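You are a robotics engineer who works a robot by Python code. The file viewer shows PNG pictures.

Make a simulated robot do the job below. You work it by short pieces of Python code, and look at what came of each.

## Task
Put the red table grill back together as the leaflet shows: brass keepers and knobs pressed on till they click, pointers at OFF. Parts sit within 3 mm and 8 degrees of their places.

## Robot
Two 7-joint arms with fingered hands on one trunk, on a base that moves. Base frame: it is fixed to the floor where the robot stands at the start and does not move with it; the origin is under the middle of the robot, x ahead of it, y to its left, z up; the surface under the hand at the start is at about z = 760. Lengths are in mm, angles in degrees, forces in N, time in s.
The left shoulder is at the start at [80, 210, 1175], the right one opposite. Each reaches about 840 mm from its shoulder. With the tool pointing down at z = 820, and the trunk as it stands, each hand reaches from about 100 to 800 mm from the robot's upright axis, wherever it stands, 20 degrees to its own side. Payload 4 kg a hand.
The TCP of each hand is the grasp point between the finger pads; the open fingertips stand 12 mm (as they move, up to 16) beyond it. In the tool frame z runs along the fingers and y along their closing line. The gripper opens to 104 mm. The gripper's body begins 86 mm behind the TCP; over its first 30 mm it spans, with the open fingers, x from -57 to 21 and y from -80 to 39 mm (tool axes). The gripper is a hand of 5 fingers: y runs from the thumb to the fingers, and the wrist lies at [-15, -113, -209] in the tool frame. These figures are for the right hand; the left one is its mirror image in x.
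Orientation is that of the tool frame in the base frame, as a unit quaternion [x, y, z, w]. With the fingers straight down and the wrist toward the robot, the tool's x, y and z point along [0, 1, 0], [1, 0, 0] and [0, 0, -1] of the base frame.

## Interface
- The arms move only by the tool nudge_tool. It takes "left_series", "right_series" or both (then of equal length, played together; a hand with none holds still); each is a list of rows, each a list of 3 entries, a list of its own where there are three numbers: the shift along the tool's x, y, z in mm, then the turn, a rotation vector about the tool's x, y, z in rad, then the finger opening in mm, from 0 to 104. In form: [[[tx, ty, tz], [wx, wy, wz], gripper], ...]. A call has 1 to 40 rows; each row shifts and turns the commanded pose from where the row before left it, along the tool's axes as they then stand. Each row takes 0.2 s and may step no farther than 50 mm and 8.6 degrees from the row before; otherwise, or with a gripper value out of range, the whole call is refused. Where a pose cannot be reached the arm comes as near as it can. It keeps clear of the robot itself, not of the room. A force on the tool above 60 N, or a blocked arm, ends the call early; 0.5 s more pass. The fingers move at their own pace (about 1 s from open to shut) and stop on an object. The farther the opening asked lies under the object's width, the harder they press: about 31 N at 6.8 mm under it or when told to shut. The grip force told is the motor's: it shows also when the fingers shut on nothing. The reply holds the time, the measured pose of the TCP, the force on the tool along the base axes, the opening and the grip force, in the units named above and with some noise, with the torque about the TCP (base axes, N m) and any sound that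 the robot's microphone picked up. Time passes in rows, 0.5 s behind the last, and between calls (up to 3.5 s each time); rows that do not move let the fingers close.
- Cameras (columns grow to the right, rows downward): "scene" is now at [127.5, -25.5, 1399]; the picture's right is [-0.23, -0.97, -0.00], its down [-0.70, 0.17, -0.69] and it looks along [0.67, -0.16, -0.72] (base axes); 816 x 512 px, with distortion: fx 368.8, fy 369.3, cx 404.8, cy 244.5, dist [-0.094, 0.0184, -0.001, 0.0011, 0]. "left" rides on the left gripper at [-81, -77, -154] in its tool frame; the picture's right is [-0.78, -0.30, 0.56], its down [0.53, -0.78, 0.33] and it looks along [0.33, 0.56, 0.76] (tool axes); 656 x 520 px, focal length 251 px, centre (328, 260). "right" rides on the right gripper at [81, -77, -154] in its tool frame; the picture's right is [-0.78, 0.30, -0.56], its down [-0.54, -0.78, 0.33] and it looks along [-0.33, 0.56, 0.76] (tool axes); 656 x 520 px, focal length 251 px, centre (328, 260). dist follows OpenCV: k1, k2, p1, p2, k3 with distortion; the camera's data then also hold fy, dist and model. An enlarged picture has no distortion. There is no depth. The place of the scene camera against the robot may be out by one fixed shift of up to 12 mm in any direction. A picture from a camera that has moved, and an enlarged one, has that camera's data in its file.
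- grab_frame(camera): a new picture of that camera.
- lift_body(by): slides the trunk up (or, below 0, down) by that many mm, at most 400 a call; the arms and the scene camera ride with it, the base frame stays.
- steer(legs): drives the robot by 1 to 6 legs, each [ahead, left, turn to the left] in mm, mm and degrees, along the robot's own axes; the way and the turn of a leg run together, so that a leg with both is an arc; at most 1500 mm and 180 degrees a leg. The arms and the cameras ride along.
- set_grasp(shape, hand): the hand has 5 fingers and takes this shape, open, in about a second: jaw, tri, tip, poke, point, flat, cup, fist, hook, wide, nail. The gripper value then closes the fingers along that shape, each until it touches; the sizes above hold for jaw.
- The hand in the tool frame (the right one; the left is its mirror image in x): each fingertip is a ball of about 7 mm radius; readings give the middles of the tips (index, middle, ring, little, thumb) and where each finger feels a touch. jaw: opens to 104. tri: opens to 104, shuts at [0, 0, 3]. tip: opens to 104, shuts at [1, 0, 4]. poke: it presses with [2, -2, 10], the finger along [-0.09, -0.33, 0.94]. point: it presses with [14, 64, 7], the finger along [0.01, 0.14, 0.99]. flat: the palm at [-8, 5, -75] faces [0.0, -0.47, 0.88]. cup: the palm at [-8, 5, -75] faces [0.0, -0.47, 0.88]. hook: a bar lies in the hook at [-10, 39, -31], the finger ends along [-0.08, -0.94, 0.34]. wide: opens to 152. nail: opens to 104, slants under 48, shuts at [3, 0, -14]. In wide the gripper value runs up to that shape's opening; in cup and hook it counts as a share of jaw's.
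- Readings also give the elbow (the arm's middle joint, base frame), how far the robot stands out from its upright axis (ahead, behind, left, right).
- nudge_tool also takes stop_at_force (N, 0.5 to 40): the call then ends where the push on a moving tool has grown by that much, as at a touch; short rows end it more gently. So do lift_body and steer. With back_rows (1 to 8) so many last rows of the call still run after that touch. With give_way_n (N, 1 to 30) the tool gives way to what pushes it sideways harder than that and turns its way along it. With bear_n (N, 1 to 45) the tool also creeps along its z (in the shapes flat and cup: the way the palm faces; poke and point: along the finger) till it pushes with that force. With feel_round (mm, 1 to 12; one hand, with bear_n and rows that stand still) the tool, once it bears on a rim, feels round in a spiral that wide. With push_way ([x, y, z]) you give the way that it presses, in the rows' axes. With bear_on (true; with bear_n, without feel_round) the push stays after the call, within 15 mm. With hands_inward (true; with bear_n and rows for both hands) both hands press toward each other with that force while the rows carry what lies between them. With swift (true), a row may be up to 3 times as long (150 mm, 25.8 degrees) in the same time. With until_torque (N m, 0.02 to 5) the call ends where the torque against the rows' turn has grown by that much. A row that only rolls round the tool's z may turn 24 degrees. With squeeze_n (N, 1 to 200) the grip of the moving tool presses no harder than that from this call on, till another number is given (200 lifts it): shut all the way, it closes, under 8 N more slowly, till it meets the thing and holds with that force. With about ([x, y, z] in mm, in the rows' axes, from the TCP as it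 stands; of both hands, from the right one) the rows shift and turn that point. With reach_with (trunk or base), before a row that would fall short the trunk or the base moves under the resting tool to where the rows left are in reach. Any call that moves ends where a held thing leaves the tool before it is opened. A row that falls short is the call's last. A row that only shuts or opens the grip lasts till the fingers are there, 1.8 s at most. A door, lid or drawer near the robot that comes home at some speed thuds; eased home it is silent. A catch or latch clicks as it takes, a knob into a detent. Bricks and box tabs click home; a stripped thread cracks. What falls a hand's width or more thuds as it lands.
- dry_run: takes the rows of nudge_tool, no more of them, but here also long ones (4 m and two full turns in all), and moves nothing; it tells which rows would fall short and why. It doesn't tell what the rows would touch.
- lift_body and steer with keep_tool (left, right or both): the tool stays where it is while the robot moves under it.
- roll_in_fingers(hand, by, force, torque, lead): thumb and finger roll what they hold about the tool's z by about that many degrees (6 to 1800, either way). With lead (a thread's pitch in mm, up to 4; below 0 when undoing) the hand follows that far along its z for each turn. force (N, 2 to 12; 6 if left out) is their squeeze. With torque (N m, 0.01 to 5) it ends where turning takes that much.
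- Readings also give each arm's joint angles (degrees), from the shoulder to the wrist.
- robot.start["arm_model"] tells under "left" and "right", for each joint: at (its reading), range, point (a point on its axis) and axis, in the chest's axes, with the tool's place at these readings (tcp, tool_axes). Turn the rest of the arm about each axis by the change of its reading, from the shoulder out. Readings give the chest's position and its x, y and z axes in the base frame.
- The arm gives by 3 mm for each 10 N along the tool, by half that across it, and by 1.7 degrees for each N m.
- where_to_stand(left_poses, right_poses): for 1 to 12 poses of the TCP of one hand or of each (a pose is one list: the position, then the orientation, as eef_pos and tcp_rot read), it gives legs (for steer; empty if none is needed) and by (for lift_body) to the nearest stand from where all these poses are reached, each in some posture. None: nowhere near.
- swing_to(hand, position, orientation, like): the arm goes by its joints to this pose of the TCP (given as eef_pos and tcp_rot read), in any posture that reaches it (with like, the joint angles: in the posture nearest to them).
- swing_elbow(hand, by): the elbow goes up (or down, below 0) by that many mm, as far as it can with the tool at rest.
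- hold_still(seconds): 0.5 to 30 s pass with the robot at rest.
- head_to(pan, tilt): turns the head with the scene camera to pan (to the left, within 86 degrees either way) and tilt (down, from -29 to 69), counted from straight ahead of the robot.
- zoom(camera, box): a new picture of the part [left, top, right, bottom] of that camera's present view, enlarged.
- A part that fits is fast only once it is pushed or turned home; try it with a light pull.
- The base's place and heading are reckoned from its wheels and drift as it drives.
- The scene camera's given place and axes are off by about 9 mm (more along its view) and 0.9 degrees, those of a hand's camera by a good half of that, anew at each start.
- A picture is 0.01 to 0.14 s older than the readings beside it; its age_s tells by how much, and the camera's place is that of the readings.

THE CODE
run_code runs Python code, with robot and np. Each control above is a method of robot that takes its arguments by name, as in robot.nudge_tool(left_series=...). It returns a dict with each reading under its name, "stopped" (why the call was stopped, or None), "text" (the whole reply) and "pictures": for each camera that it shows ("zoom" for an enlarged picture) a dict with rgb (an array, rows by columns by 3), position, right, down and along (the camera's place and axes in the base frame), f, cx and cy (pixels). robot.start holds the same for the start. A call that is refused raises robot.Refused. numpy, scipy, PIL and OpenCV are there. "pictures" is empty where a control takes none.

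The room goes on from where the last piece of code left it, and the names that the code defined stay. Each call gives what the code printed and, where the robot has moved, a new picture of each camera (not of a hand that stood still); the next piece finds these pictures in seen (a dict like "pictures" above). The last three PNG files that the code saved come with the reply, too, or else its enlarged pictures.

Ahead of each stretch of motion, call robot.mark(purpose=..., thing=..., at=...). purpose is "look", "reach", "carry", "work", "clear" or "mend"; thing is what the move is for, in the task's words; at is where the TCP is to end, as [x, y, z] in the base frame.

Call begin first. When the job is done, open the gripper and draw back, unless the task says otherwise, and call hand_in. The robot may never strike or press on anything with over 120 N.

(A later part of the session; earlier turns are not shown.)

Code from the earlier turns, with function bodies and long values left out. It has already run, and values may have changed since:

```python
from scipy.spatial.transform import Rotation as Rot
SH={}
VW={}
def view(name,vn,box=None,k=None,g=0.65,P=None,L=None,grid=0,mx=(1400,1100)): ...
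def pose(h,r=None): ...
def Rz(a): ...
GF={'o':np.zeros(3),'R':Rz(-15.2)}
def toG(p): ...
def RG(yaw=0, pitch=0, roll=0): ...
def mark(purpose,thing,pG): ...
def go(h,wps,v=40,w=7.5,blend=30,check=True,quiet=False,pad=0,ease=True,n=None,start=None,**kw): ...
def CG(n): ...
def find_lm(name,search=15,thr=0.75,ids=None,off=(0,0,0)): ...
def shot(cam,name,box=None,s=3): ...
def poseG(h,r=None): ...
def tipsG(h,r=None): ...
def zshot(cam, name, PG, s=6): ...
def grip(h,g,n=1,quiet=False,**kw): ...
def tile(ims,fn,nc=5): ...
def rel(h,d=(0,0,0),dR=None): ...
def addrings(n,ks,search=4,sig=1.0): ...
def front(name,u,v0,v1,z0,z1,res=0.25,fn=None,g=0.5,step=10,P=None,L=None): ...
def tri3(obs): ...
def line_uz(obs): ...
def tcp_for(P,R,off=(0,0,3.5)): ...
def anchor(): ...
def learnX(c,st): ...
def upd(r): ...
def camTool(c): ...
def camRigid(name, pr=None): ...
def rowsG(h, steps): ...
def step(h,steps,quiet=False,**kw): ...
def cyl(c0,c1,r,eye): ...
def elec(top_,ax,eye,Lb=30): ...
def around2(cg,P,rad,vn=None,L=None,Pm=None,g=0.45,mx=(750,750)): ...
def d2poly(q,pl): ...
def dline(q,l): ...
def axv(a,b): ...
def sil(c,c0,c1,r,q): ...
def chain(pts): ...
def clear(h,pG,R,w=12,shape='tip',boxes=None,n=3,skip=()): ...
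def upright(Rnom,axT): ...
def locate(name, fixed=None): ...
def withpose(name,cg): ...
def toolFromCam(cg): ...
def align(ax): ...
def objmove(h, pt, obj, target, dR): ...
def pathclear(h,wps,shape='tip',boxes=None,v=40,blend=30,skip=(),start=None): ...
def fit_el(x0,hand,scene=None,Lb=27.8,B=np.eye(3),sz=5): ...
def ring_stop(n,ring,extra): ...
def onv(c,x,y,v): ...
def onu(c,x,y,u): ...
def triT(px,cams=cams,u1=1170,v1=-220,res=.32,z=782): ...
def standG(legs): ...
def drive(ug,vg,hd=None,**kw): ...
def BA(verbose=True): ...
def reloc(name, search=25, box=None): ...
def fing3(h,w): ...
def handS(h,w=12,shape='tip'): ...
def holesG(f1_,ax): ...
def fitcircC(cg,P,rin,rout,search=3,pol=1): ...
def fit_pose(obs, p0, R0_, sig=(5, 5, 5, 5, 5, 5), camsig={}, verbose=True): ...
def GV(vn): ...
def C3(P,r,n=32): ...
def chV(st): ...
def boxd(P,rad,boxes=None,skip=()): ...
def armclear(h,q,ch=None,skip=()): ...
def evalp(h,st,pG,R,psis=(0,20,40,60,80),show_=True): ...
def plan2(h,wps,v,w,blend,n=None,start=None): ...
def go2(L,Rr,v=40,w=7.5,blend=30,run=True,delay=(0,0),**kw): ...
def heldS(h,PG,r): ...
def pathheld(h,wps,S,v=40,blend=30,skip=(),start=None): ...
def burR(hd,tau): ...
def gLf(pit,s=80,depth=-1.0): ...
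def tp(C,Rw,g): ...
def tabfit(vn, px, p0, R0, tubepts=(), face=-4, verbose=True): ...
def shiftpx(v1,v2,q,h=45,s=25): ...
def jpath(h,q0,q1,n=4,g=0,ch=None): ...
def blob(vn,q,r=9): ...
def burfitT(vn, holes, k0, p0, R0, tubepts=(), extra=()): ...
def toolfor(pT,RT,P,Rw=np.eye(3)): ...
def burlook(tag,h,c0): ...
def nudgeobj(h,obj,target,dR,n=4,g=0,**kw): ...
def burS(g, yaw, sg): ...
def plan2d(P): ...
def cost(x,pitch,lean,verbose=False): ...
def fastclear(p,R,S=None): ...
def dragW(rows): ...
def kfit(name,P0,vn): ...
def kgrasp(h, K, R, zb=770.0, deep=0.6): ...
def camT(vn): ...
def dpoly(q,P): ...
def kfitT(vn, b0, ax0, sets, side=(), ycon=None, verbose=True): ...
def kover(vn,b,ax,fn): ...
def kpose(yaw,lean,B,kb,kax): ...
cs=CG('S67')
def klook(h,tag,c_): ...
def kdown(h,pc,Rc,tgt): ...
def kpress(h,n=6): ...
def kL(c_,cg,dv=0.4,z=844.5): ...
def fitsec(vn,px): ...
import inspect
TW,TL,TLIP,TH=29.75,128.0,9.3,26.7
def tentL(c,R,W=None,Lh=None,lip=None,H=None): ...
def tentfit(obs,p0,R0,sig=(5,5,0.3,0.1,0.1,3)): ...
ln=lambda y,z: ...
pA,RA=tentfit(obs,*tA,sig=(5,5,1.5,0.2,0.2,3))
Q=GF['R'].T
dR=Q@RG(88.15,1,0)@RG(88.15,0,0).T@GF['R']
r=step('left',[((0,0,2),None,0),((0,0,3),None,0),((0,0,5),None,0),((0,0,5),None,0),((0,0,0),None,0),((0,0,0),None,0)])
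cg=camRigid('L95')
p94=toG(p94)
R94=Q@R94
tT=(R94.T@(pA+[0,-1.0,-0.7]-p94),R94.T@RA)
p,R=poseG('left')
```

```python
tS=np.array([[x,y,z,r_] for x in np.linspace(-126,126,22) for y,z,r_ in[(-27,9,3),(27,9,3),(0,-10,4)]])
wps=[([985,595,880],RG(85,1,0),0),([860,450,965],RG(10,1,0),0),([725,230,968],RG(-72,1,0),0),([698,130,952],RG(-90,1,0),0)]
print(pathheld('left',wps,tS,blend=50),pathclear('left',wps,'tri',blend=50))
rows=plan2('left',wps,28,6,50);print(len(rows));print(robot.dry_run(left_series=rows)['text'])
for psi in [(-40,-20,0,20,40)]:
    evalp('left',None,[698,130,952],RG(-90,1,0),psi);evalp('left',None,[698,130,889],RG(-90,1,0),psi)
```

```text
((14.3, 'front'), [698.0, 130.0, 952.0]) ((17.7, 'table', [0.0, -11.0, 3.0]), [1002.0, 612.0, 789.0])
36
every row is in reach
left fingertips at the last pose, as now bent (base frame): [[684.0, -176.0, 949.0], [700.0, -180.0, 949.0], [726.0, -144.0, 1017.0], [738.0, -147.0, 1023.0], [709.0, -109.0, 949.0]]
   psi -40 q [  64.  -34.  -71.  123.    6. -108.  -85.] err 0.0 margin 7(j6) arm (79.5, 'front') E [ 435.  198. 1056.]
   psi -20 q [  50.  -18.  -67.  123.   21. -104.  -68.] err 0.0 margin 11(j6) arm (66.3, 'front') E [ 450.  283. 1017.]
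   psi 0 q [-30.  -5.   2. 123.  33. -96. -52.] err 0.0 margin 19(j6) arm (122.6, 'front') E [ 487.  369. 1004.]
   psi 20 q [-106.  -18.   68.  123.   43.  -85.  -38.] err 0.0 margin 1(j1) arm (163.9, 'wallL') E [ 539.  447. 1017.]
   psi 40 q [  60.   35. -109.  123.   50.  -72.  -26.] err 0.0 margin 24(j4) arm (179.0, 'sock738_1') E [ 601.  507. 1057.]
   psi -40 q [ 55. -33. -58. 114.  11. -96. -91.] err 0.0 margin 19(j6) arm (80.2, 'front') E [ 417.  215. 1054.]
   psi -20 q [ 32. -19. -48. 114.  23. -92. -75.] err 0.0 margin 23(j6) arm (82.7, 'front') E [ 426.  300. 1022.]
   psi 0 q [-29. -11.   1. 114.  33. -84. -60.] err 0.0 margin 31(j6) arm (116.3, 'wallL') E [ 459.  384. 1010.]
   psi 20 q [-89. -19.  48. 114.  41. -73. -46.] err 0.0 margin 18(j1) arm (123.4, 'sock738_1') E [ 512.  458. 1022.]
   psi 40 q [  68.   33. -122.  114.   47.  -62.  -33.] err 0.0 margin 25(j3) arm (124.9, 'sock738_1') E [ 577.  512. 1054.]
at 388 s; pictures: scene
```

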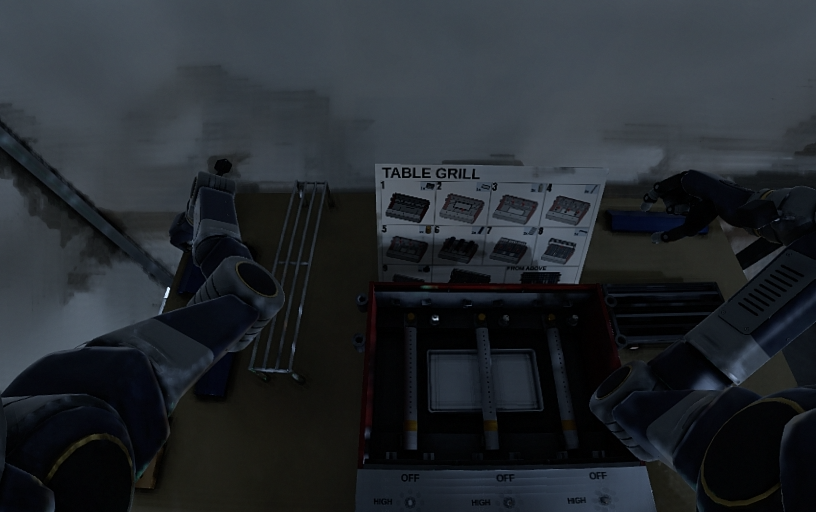

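```python
r=go('left',wps,v=28,w=6,blend=50,pad=1)
print(r['left_fingertips'],r.get('left_touch'),r.get('heard'))
shot('left','L96',None,3);find_lm('L96',search=12);cg=withpose('L96',locate('L96'));pc,Rc=toolFromCam(cg);print(pc,Rc)
def brkL(c):
    Ls=[]
    for u0,u1 in[(818,828.5),(567,578)]:
        for s in(1,-1):
            Ls.append([[u0,c+s*20,879],[u0,c+s*31.5,879],[u1,c+s*31.5,879],[u1,c+s*20,879],[u0,c+s*20,879]])
            Ls.append([[u0,c+s*31.5,885],[u0,c+s*35,885],[u1,c+s*35,885],[u1,c+s*31.5,885],[u0,c+s*31.5,885]])
    return [np.array(l,float) for l in Ls]
view(cg,'a',g=0.45,L=tentL(pc+Rc@tT[0],Rc@tT[1])+brkL(130)+brkL(0),mx=(1400,1140));
```

```text
left t 396.0 stop: None | tcp [696.97 131.45 951.7 ] F [0.5, 0.6, -1.7] T [-0.03, -0.02, 0.0] w 54.3 gf 10.1 elbow [ 489.75  379.26 1003.7 ] q [-49.1, -6.2, 20.5, 123.1, 34.8, -95.1, -50.7]
   extra {'left_touch': [[-8.7, 29.7, 4.2], [8.4, 30.1, 3.4], None, None, [-0.2, -30.2, 3.5]], "left joints allow a turn about the tool's z of": [30.0, -100.0]}
[[-8.9, 34.6, 3.2], [7.8, 35.0, 3.9], [24.6, -4.3, -65.1], [37.0, -5.6, -70.1], [-0.3, -35.7, 2.9]] [[-8.7, 29.7, 4.2], [8.4, 30.1, 3.4], None, None, [-0.2, -30.2, 3.5]] None
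locate L96 17 pts, shift [ 1.26 -2.58  0.59 -0.08 -0.   -0.01] med res 0.4 max 36.5
[698.36 129.11 952.23] [[ 1.   -0.   -0.  ]
 [-0.   -1.   -0.02]
 [-0.    0.02 -1.  ]]
at 396 s; pictures: scene, left, a.png
```

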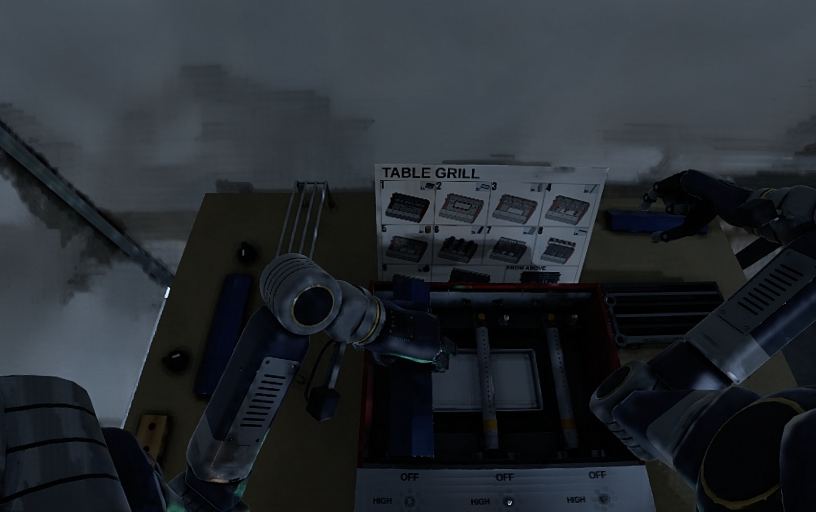

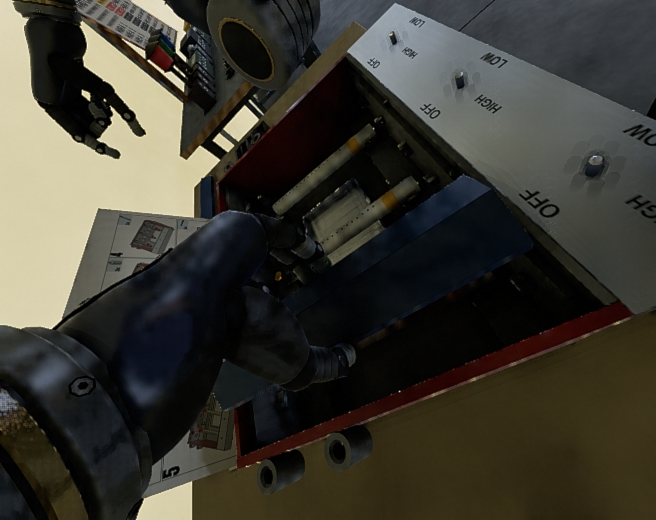

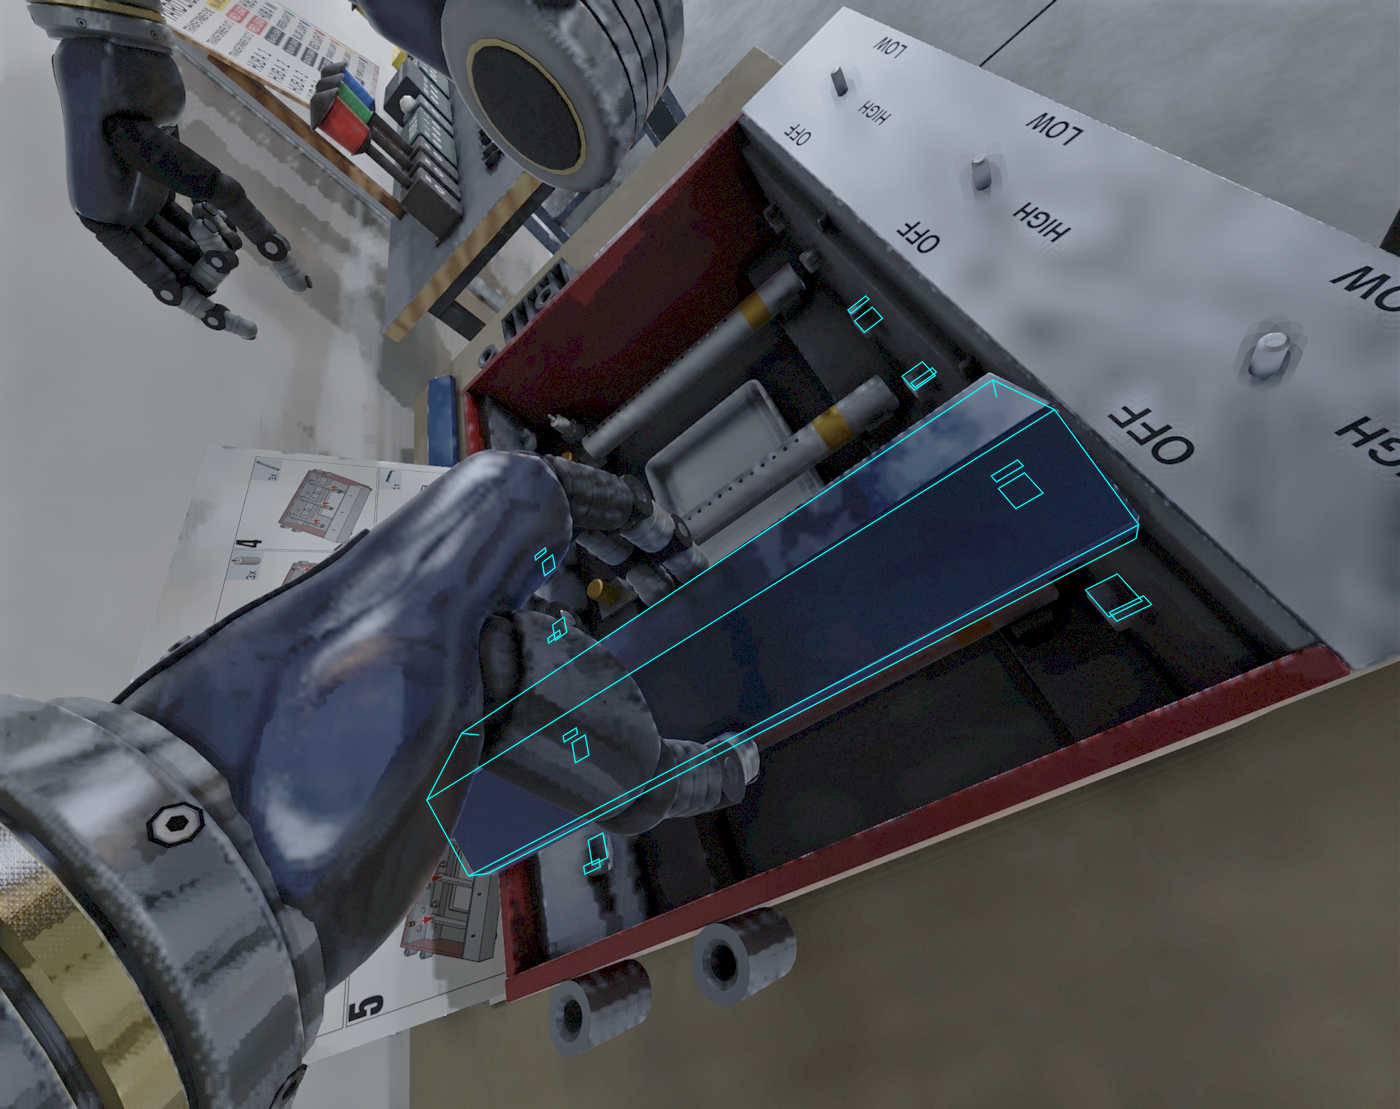

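```python
shot('left','L96a',[440,160,570,310],6);shot('left','L96b',[190,340,320,440],6)
ca,cb=withpose('L96a',cg),withpose('L96b',cg);Lt=tentL(pc+Rc@tT[0],Rc@tT[1])
view(ca,'a',g=0.4,L=brkL(130),mx=(1040,1200));view(cb,'b',g=0.4,L=brkL(130),mx=(1300,1000))
shot('scene','S96',[370,260,470,480],5);find_lm('S96',search=10);cs=withpose('S96',locate('S96'));view(cs,'c',g=0.4,L=Lt+brkL(130),mx=(1000,1300));
```

```text
Traceback (most recent call last):
  File "code192", line 4, in <module>
    shot('scene','S96',[370,260,470,480],5);find_lm('S96',search=10);cs=withpose('S96',locate('S96'));view(cs,'c',g=0.4,L=Lt+brkL(130),mx=(1000,1300));
                                                                                       ~~~~~~^^^^^^^
  File "code43", line 17, in locate
    s=least_squares(f,np.zeros(6),loss='soft_l1');Rn=R0_@Rot.from_rotvec(np.radians(s.x[3:])).as_matrix()
  File "code43", line 15, in f
    X=(P-c0['position']-x[:3])@(R0_@Rot.from_rotvec(np.radians(x[3:])).as_matrix());sd=np.hypot(sg*0.4,0.25/X[:,2])
       ~^~~~~~~~~~~~~~~
ValueError: operands could not be broadcast together with shapes (0,) (3,)
at 396 s; pictures: a.png, b.png
```

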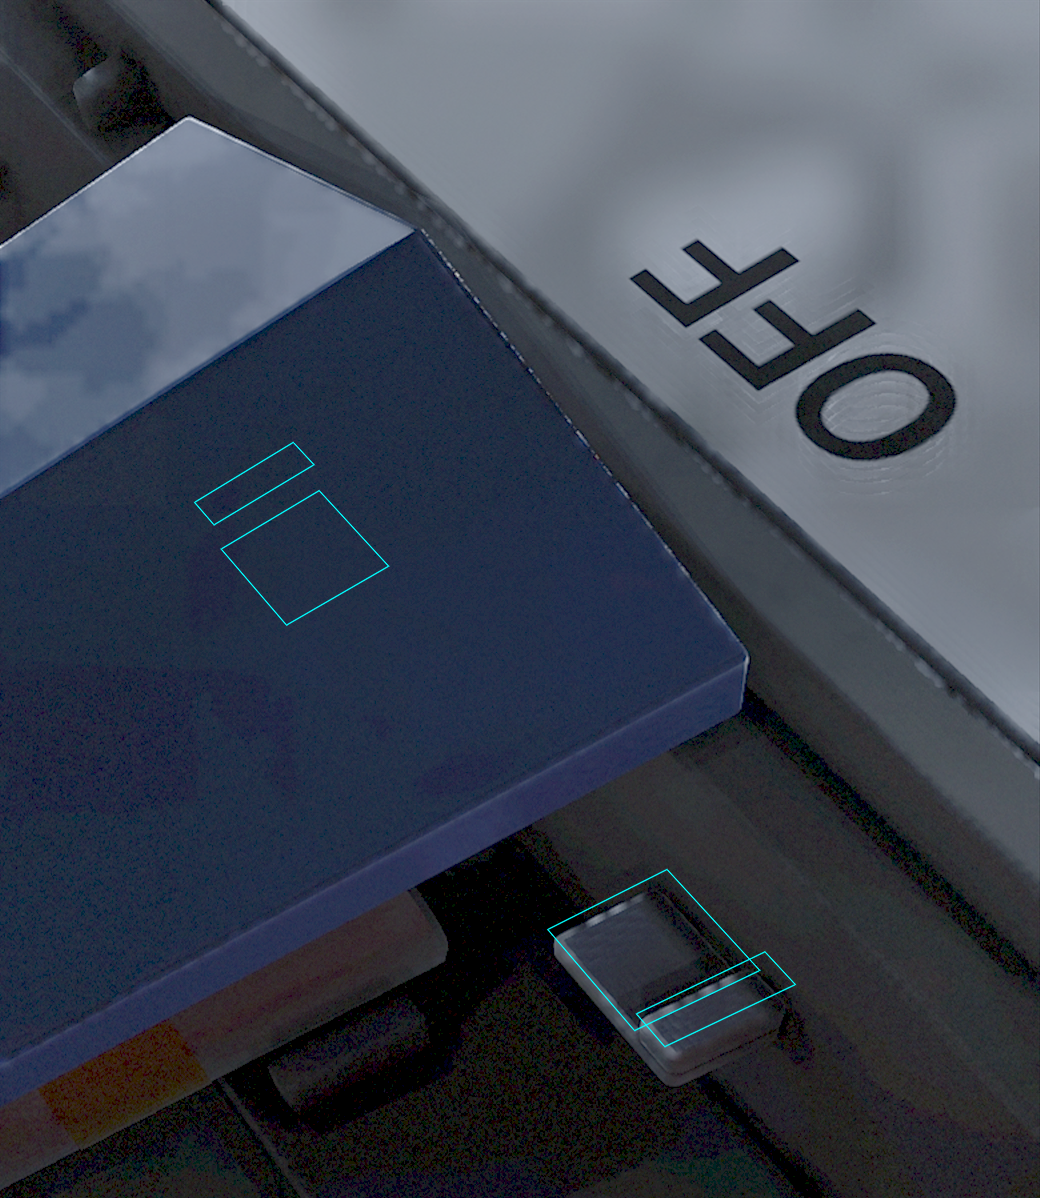

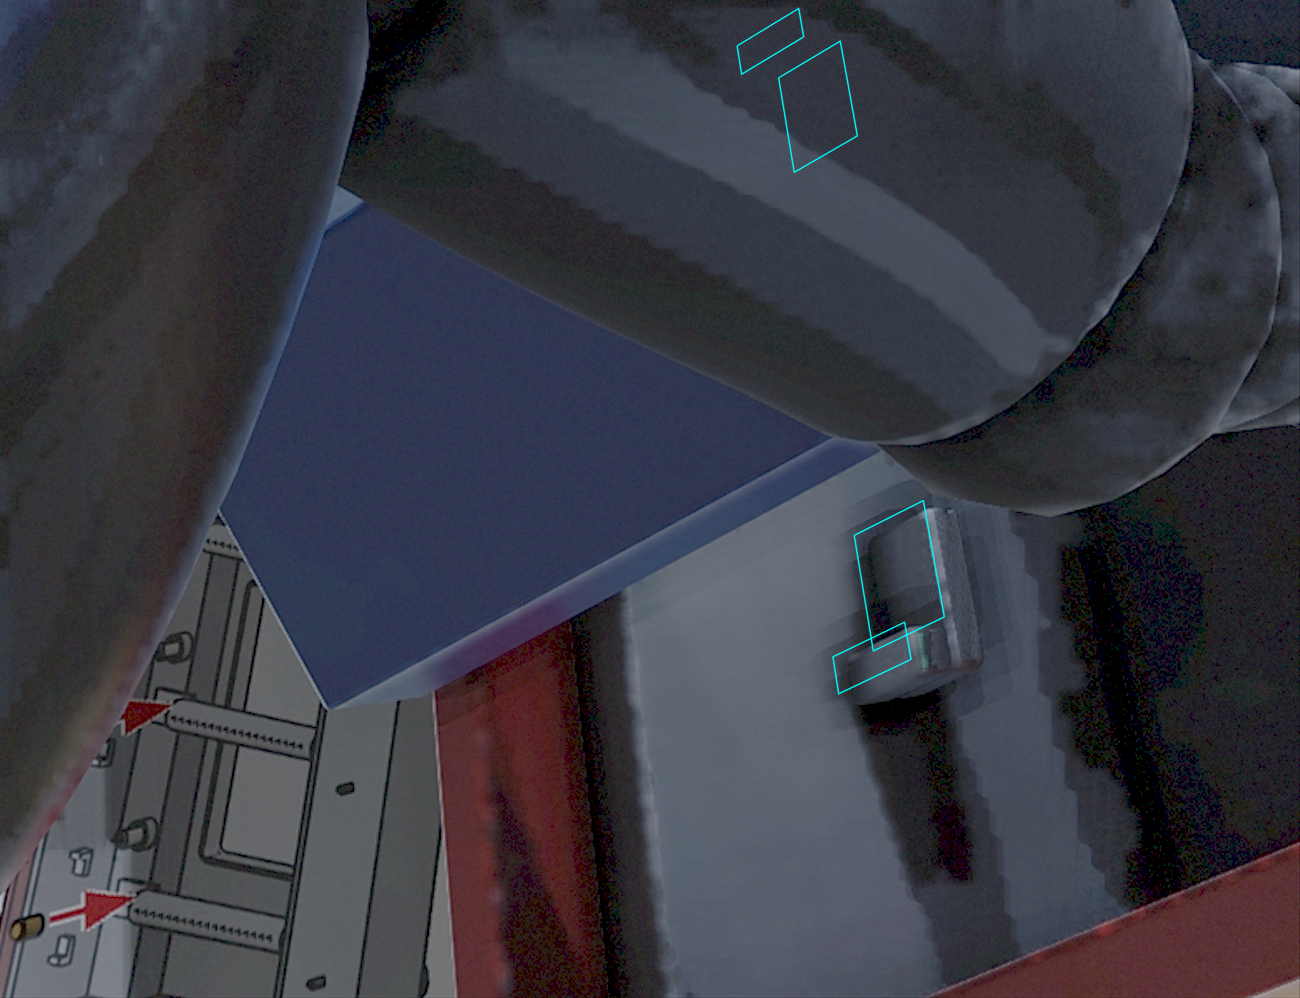

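```python
A_,B_=VW['a'],VW['b']
def tobs(A_,B_,a,b):
    o=[(A_,[TL,TW,TLIP],a[0],.3,0),(A_,[TL,0,TH],a[1],.3,0),(A_,[TL,-TW,TLIP],a[2],.3,0),(A_,[TL,-TW,0],a[3],.4,0),
    (A_,ln(TW,TLIP),a[4],.3,0),(A_,ln(0,TH),a[5],.3,0),(A_,ln(-TW,0),a[6],.4,0)]
    o+=[(B_,[-TL,-TW,TLIP],b[0],.3,0),(B_,[-TL,-TW,0],b[1],.6,0),(B_,ln(0,TH),b[2],.3,0),(B_,ln(-TW,0),b[3],.4,0)]
    return o
obs=tobs(A_,B_,[(189,117),(420,230),(749,657),(742,708),(0,246),(0,497),(0,1108)],[(329,708),(427,696),(345,214),(880,455)])
pt,Rt=fit_pose(obs,pc+Rc@tT[0],Rc@tT[1],sig=(3,0.7,1.5,2,2,2))
tT=(Rc.T@(pt-pc),Rc.T@Rt);print(tT[0],Rot.from_matrix(tT[1]).as_rotvec(degrees=True))
view(ca,'a',g=0.4,L=tentL(pt,Rt),mx=(1040,1200));view(cb,'b',g=0.4,L=tentL(pt,Rt),mx=(1300,1000))
cs=CG('S96');view(cs,'c',g=0.4,L=tentL(pt,Rt)+brkL(130),mx=(1000,1300));
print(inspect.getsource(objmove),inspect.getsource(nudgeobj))
```

```text
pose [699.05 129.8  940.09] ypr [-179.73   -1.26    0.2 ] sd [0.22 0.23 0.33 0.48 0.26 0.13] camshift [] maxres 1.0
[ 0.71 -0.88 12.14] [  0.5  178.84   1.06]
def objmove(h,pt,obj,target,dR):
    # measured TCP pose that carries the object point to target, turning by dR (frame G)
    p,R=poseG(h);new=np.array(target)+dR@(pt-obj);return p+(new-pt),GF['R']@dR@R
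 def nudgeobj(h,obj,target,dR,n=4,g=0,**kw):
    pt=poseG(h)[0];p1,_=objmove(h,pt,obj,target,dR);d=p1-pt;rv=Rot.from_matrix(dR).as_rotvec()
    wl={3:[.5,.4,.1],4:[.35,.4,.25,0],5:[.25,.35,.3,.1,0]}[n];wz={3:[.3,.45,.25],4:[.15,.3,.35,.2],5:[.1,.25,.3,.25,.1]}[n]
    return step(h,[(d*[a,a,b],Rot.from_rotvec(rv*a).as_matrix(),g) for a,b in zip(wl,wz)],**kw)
at 396 s; pictures: a.png, b.png, c.png
```

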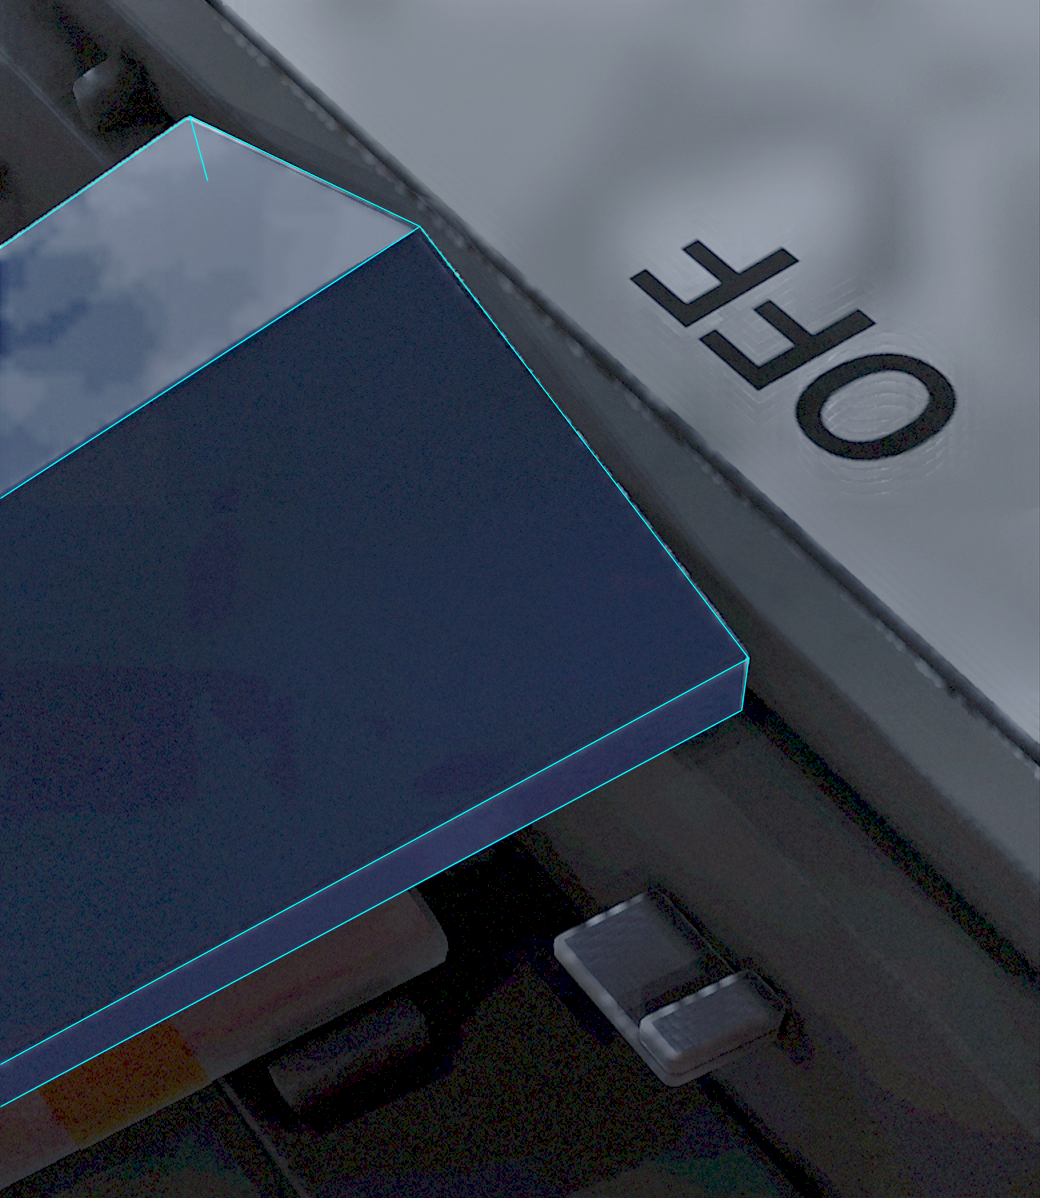

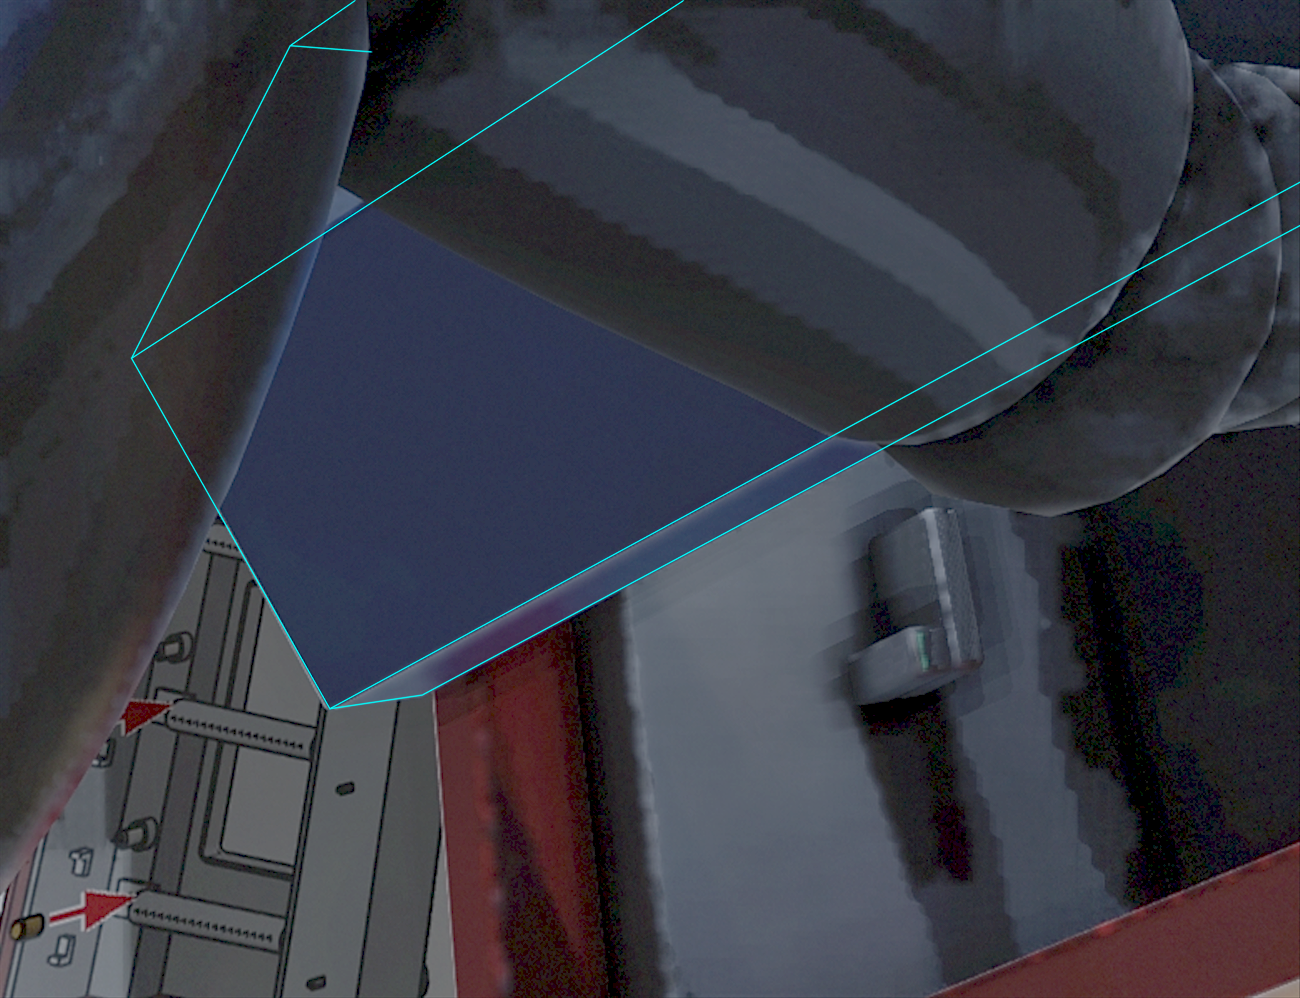

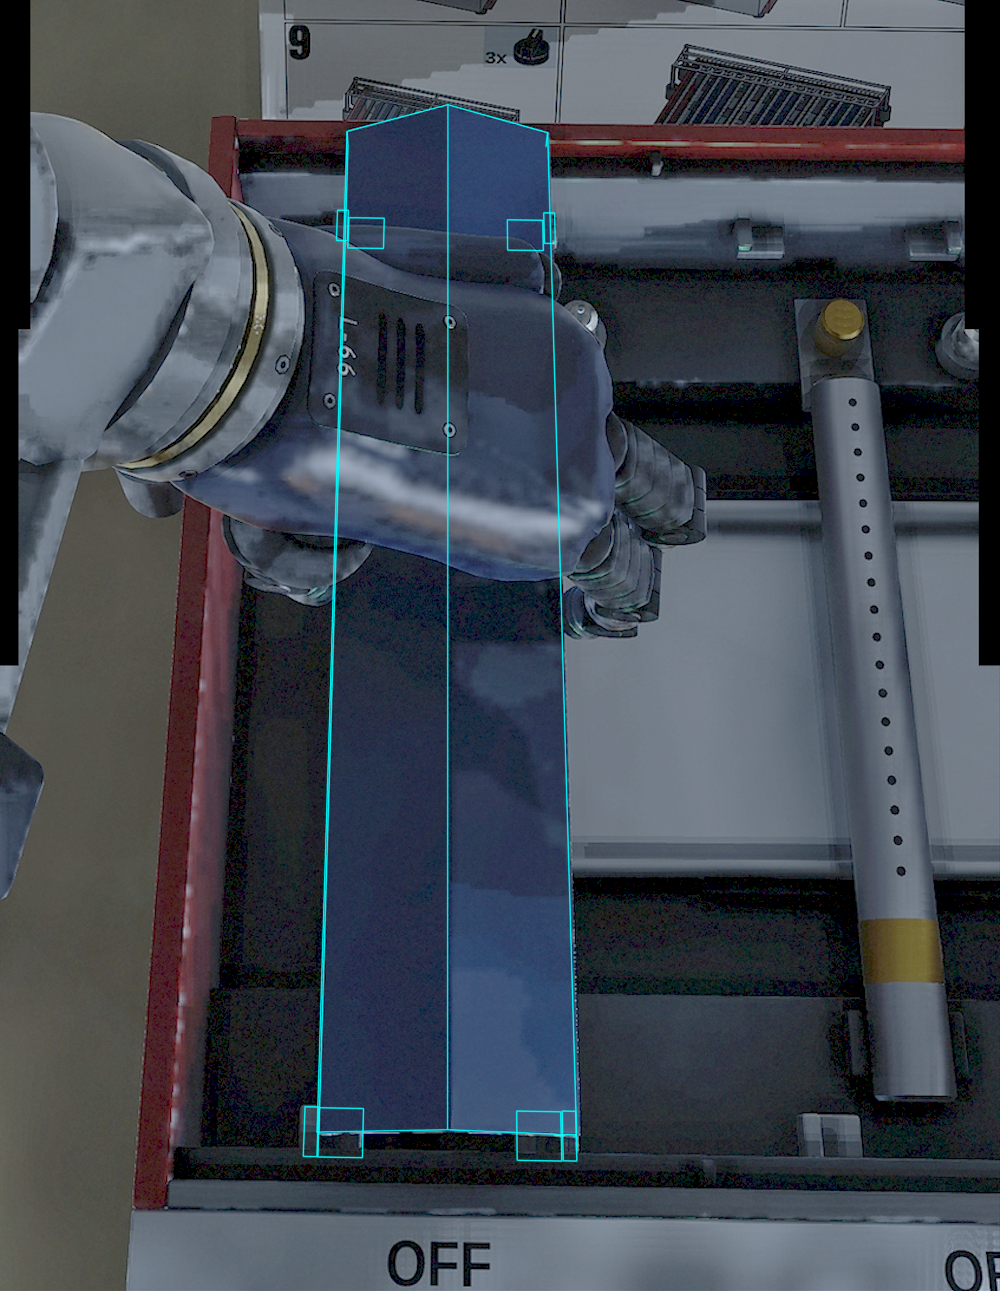

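```python
print(clear('left',[698,130,888],RG(-90,1,0),74,'tri',n=4),clear('left',[698,130,888],RG(-90,1,0),60,'tri',n=4))
dR=Rz(180)@Rt.T;print(Rot.from_matrix(dR).as_rotvec(degrees=True))
def lowerobj(h,pt,dR,tgt,zs,g=0,**kw):
    # lateral and turn corrections in the first rows, then straight down through the heights zs
    p=poseG(h)[0];p1,_=objmove(h,p,pt,[tgt[0],tgt[1],pt[2]],dR);d=p1-p;rv=Rot.from_matrix(dR).as_rotvec();S=[];z=pt[2]
    for i,zz in enumerate(zs):
        a=[.55,.45][i] if i<2 else 0
        S.append((d*a+[0,0,zz-z],Rot.from_rotvec(rv*a).as_matrix() if a else None,g));z=zz
    return step(h,S,**kw)
r=lowerobj('left',pt,dR,[697.8,130.3],[937,931,925,920,915,910,905,900,895,891],stop_at_force=2.5)
def tlook(h,tag,c_,tT,sbox=None):
    n=h[0].upper()+tag;shot(h,n,None,3);find_lm(n,search=10);cg=withpose(n,locate(n));pc,Rc=toolFromCam(cg);pt,Rt=pc+Rc@tT[0],Rc@tT[1]
    print('tent',pt,Rot.from_matrix(Rt).as_euler('ZYX',degrees=True))
    bx=([440,160,570,310],[190,340,320,440]) if h=='left' else ([86,160,216,310],[336,340,466,440])
    shot(h,n+'a',bx[0],6);shot(h,n+'b',bx[1],6);L=tentL(pt,Rt)+brkL(c_)
    view(withpose(n+'a',cg),'a',g=0.4,L=L,mx=(1040,1200));view(withpose(n+'b',cg),'b',g=0.4,L=L,mx=(1300,1000))
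    zshot('scene','S'+tag,np.array([[u,c_+v,z] for u in(550,845) for v in(-45,45) for z in(880,926)]),5);view(CG('S'+tag),'c',g=0.4,L=L,mx=(1000,1300))
    return pt,Rt,pc,Rc
pt,Rt,pc,Rc=tlook('left','97',130,tT)
```

```text
[(4.3, 'wallL', [0.0, -48.0, -38.0]), (25.9, 'sock738_1', [0.0, -48.0, -44.0]), (31.2, 'bur130', [0.0, -44.0, 3.0]), (44.0, 'tray', [-0.0, 44.0, 4.0])] [(7.5, 'wallL', [0.0, -45.0, -44.0]), (25.6, 'bur130', [0.0, -37.0, 3.0]), (27.8, 'sock738_1', [0.0, -45.0, -44.0]), (43.8, 'tray', [-0.0, 37.0, 4.0])]
[ 0.2  -1.26 -0.28]
left t 398.4 stop: None | tcp [695.95 130.99 903.1 ] F [0.7, 0.3, -1.4] T [0.0, 0.03, 0.01] w 54.3 gf 9.8 elbow [ 466.82  406.37 1010.6 ] q [-49.6, -12.9, 17.9, 117.7, 34.6, -82.4, -55.1]
   extra {'left_touch': [[-9.1, 29.6, 4.3], [7.8, 30.0, 2.6], None, None, [0.6, -29.9, 3.2]], "left joints allow a turn about the tool's z of": [40.0, -120.0]}
locate L97 15 pts, shift [-0.73 -1.81 -1.1   0.07 -0.16 -0.14] med res 0.57 max 25.6
tent [696.41 129.54 890.15] [-179.54    0.11    0.29]
at 398 s; pictures: scene, left, a.png, b.png, c.png
```

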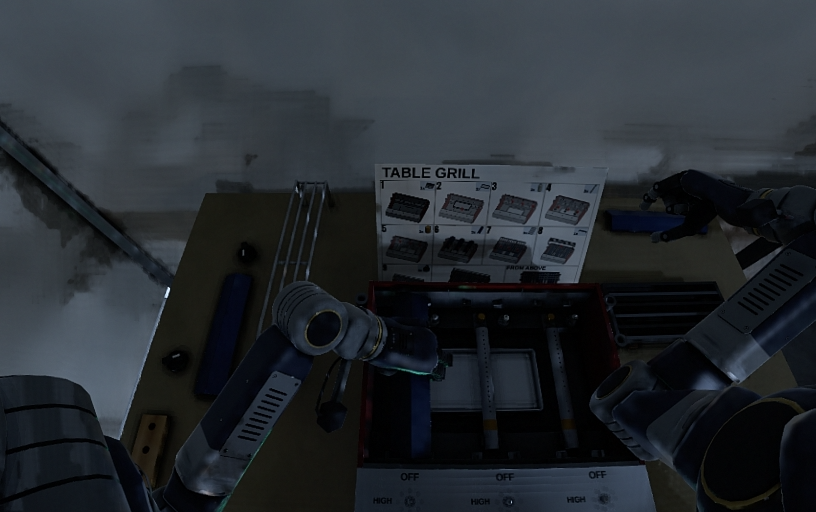

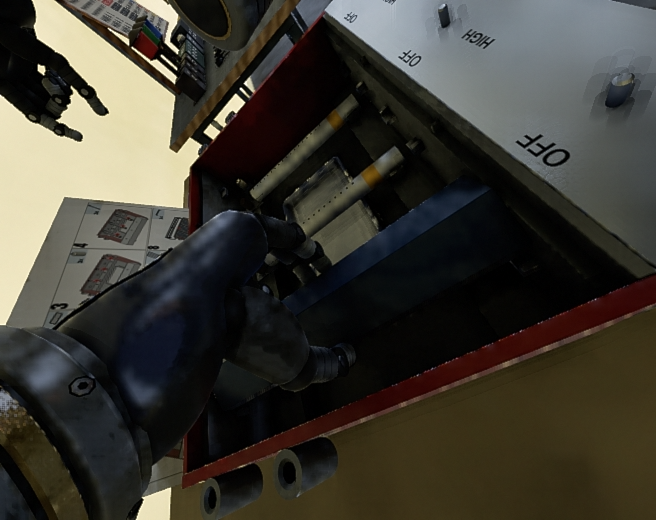

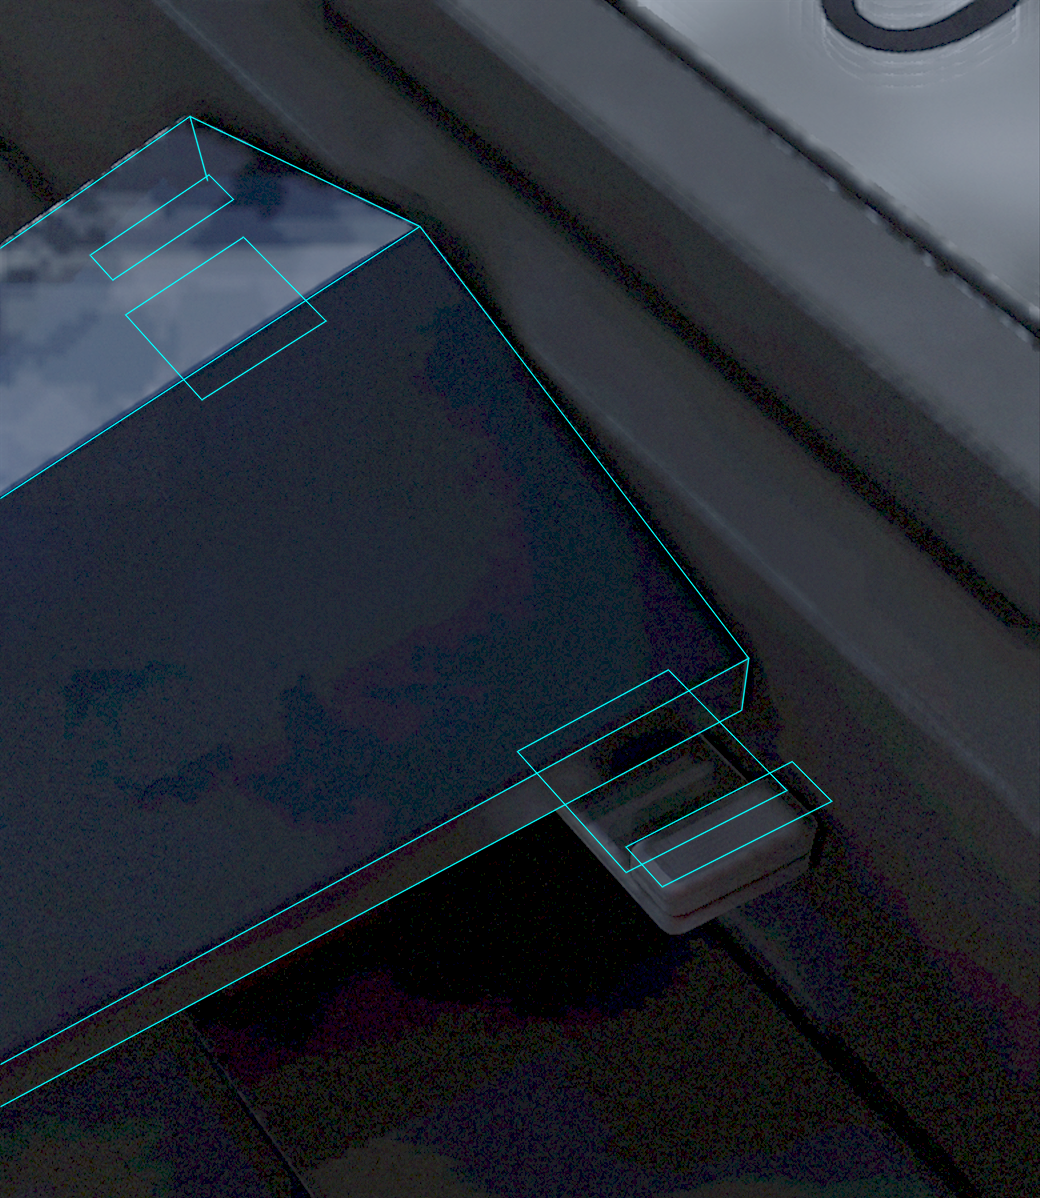

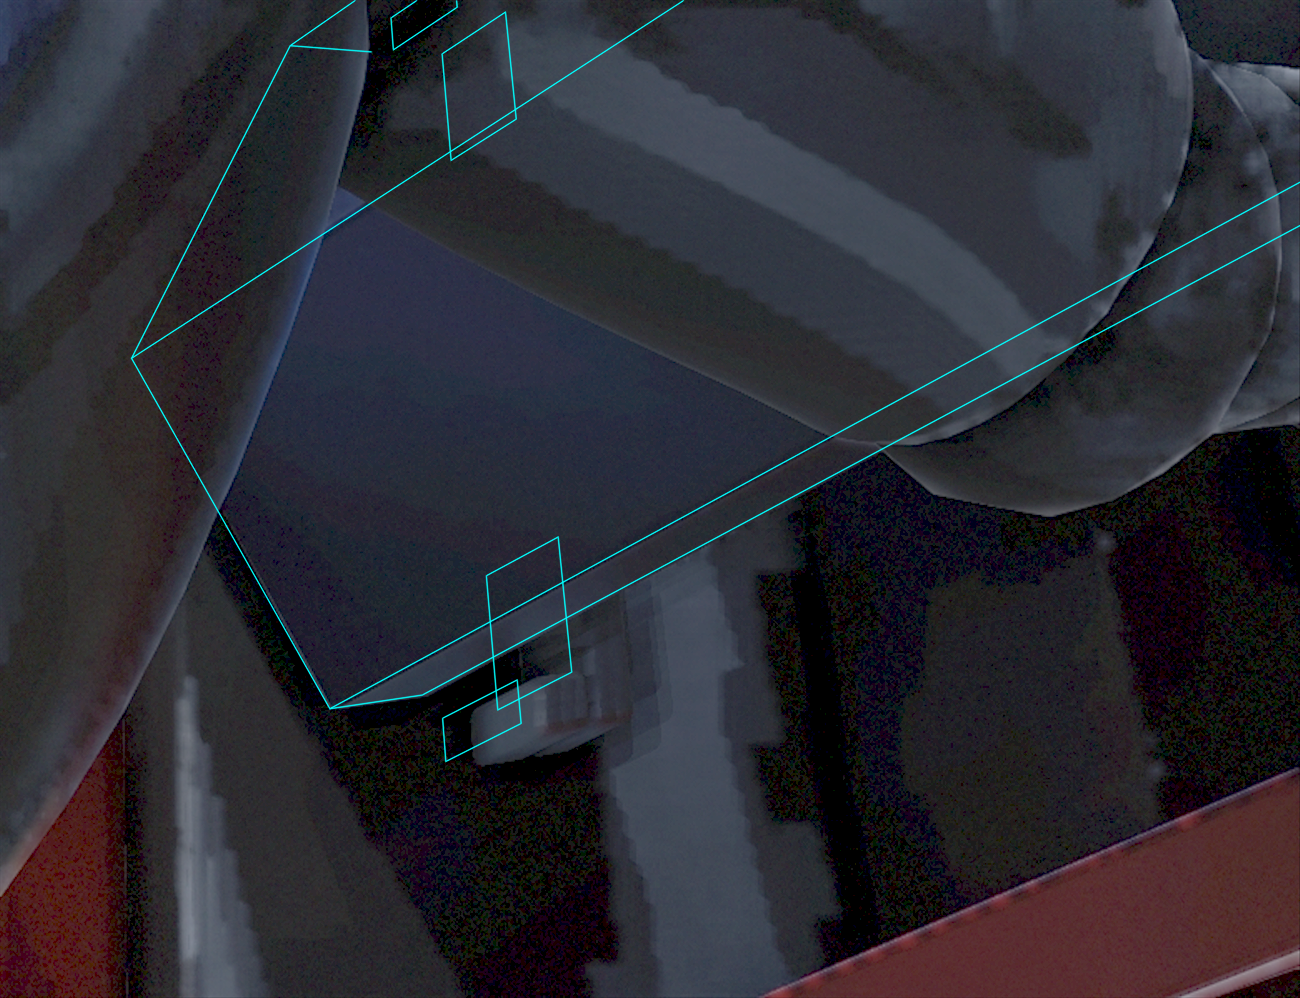

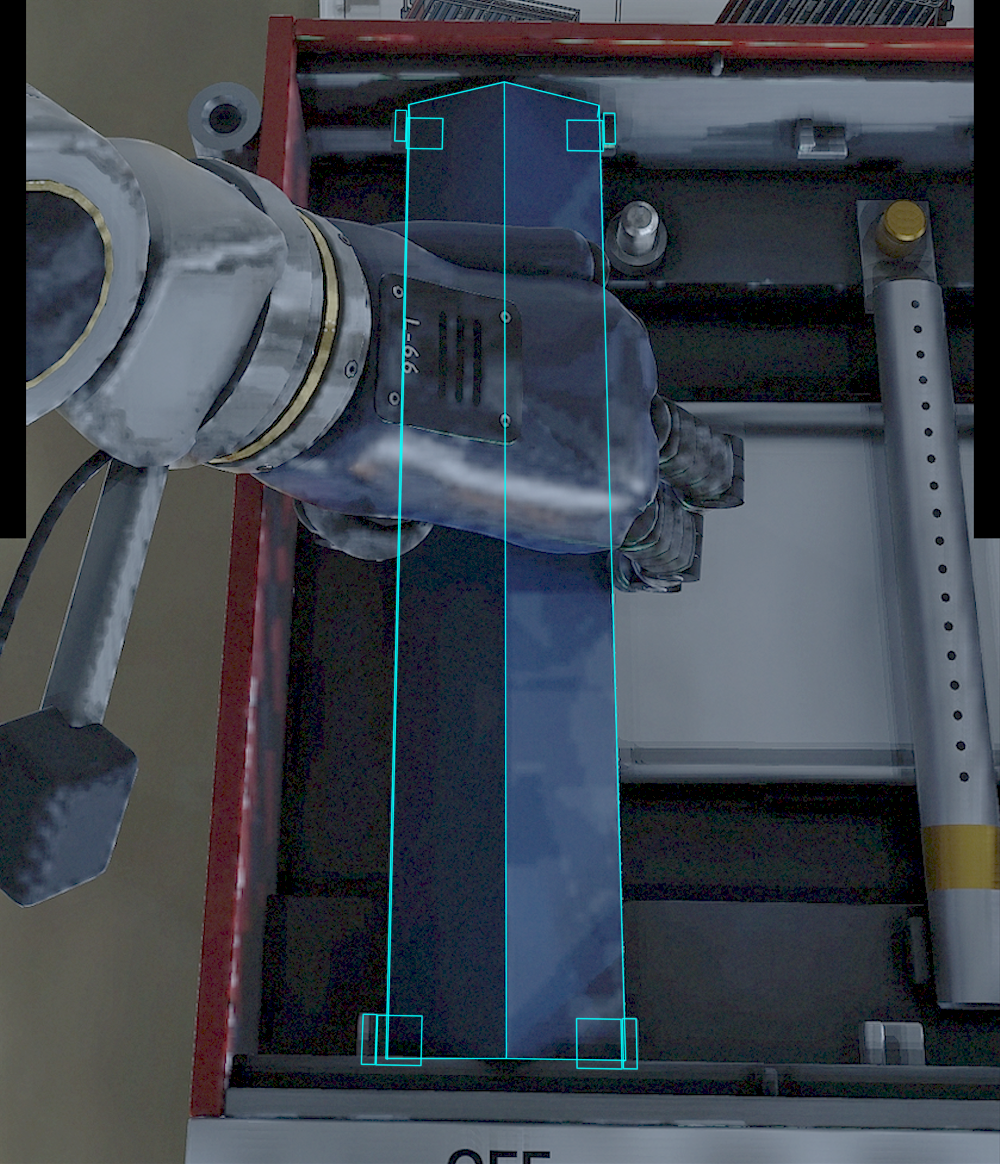

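```python
z0=poseG('left')[0][2]
r=lowerobj('left',pt,Rz(180)@Rt.T,[697.7,130.5],[889,887.5,885.5,883.5,881.5,879.5,878,876.5,875,873.5],stop_at_force=3.5)
print('bottom',pt[2]+poseG('left')[0][2]-z0)
pt,Rt,pc,Rc=tlook('left','98',130,tT)
```

```text
left t 401.0 stop: stopped in row 10 (left hand): the force on the tool changed by as much as was asked; the commanded pose now lies on the row's line, as far along as the tool got | tcp [697.22 132.13 891.2 ] F [-0.6, 0.3, -1.0] T [-0.04, 0.06, 0.0] w 54.3 gf 9.8 elbow [ 466.02  405.86 1013.8 ] q [-49.4, -12.9, 17.9, 115.4, 34.7, -81.4, -56.9]
   extra {'left_touch': [[-8.7, 29.9, 3.8], [8.6, 30.2, 3.2], None, None, [0.0, -30.4, 2.3]], "left joints allow a turn about the tool's z of": [50.0, -120.0], 'stopped in row 10 (left hand)': "the force on the tool changed by as much as was asked; the commanded pose now lies on the row's line, as far along as the tool got"}
bottom 878.2535446717019
locate L98 14 pts, shift [ 0.64 -2.05  0.12 -0.19 -0.04 -0.08] med res 0.28 max 18.2
tent [699.17 131.42 879.13] [179.72  -0.03  -0.45]
at 401 s; pictures: scene, left, a.png, b.png, c.png
```

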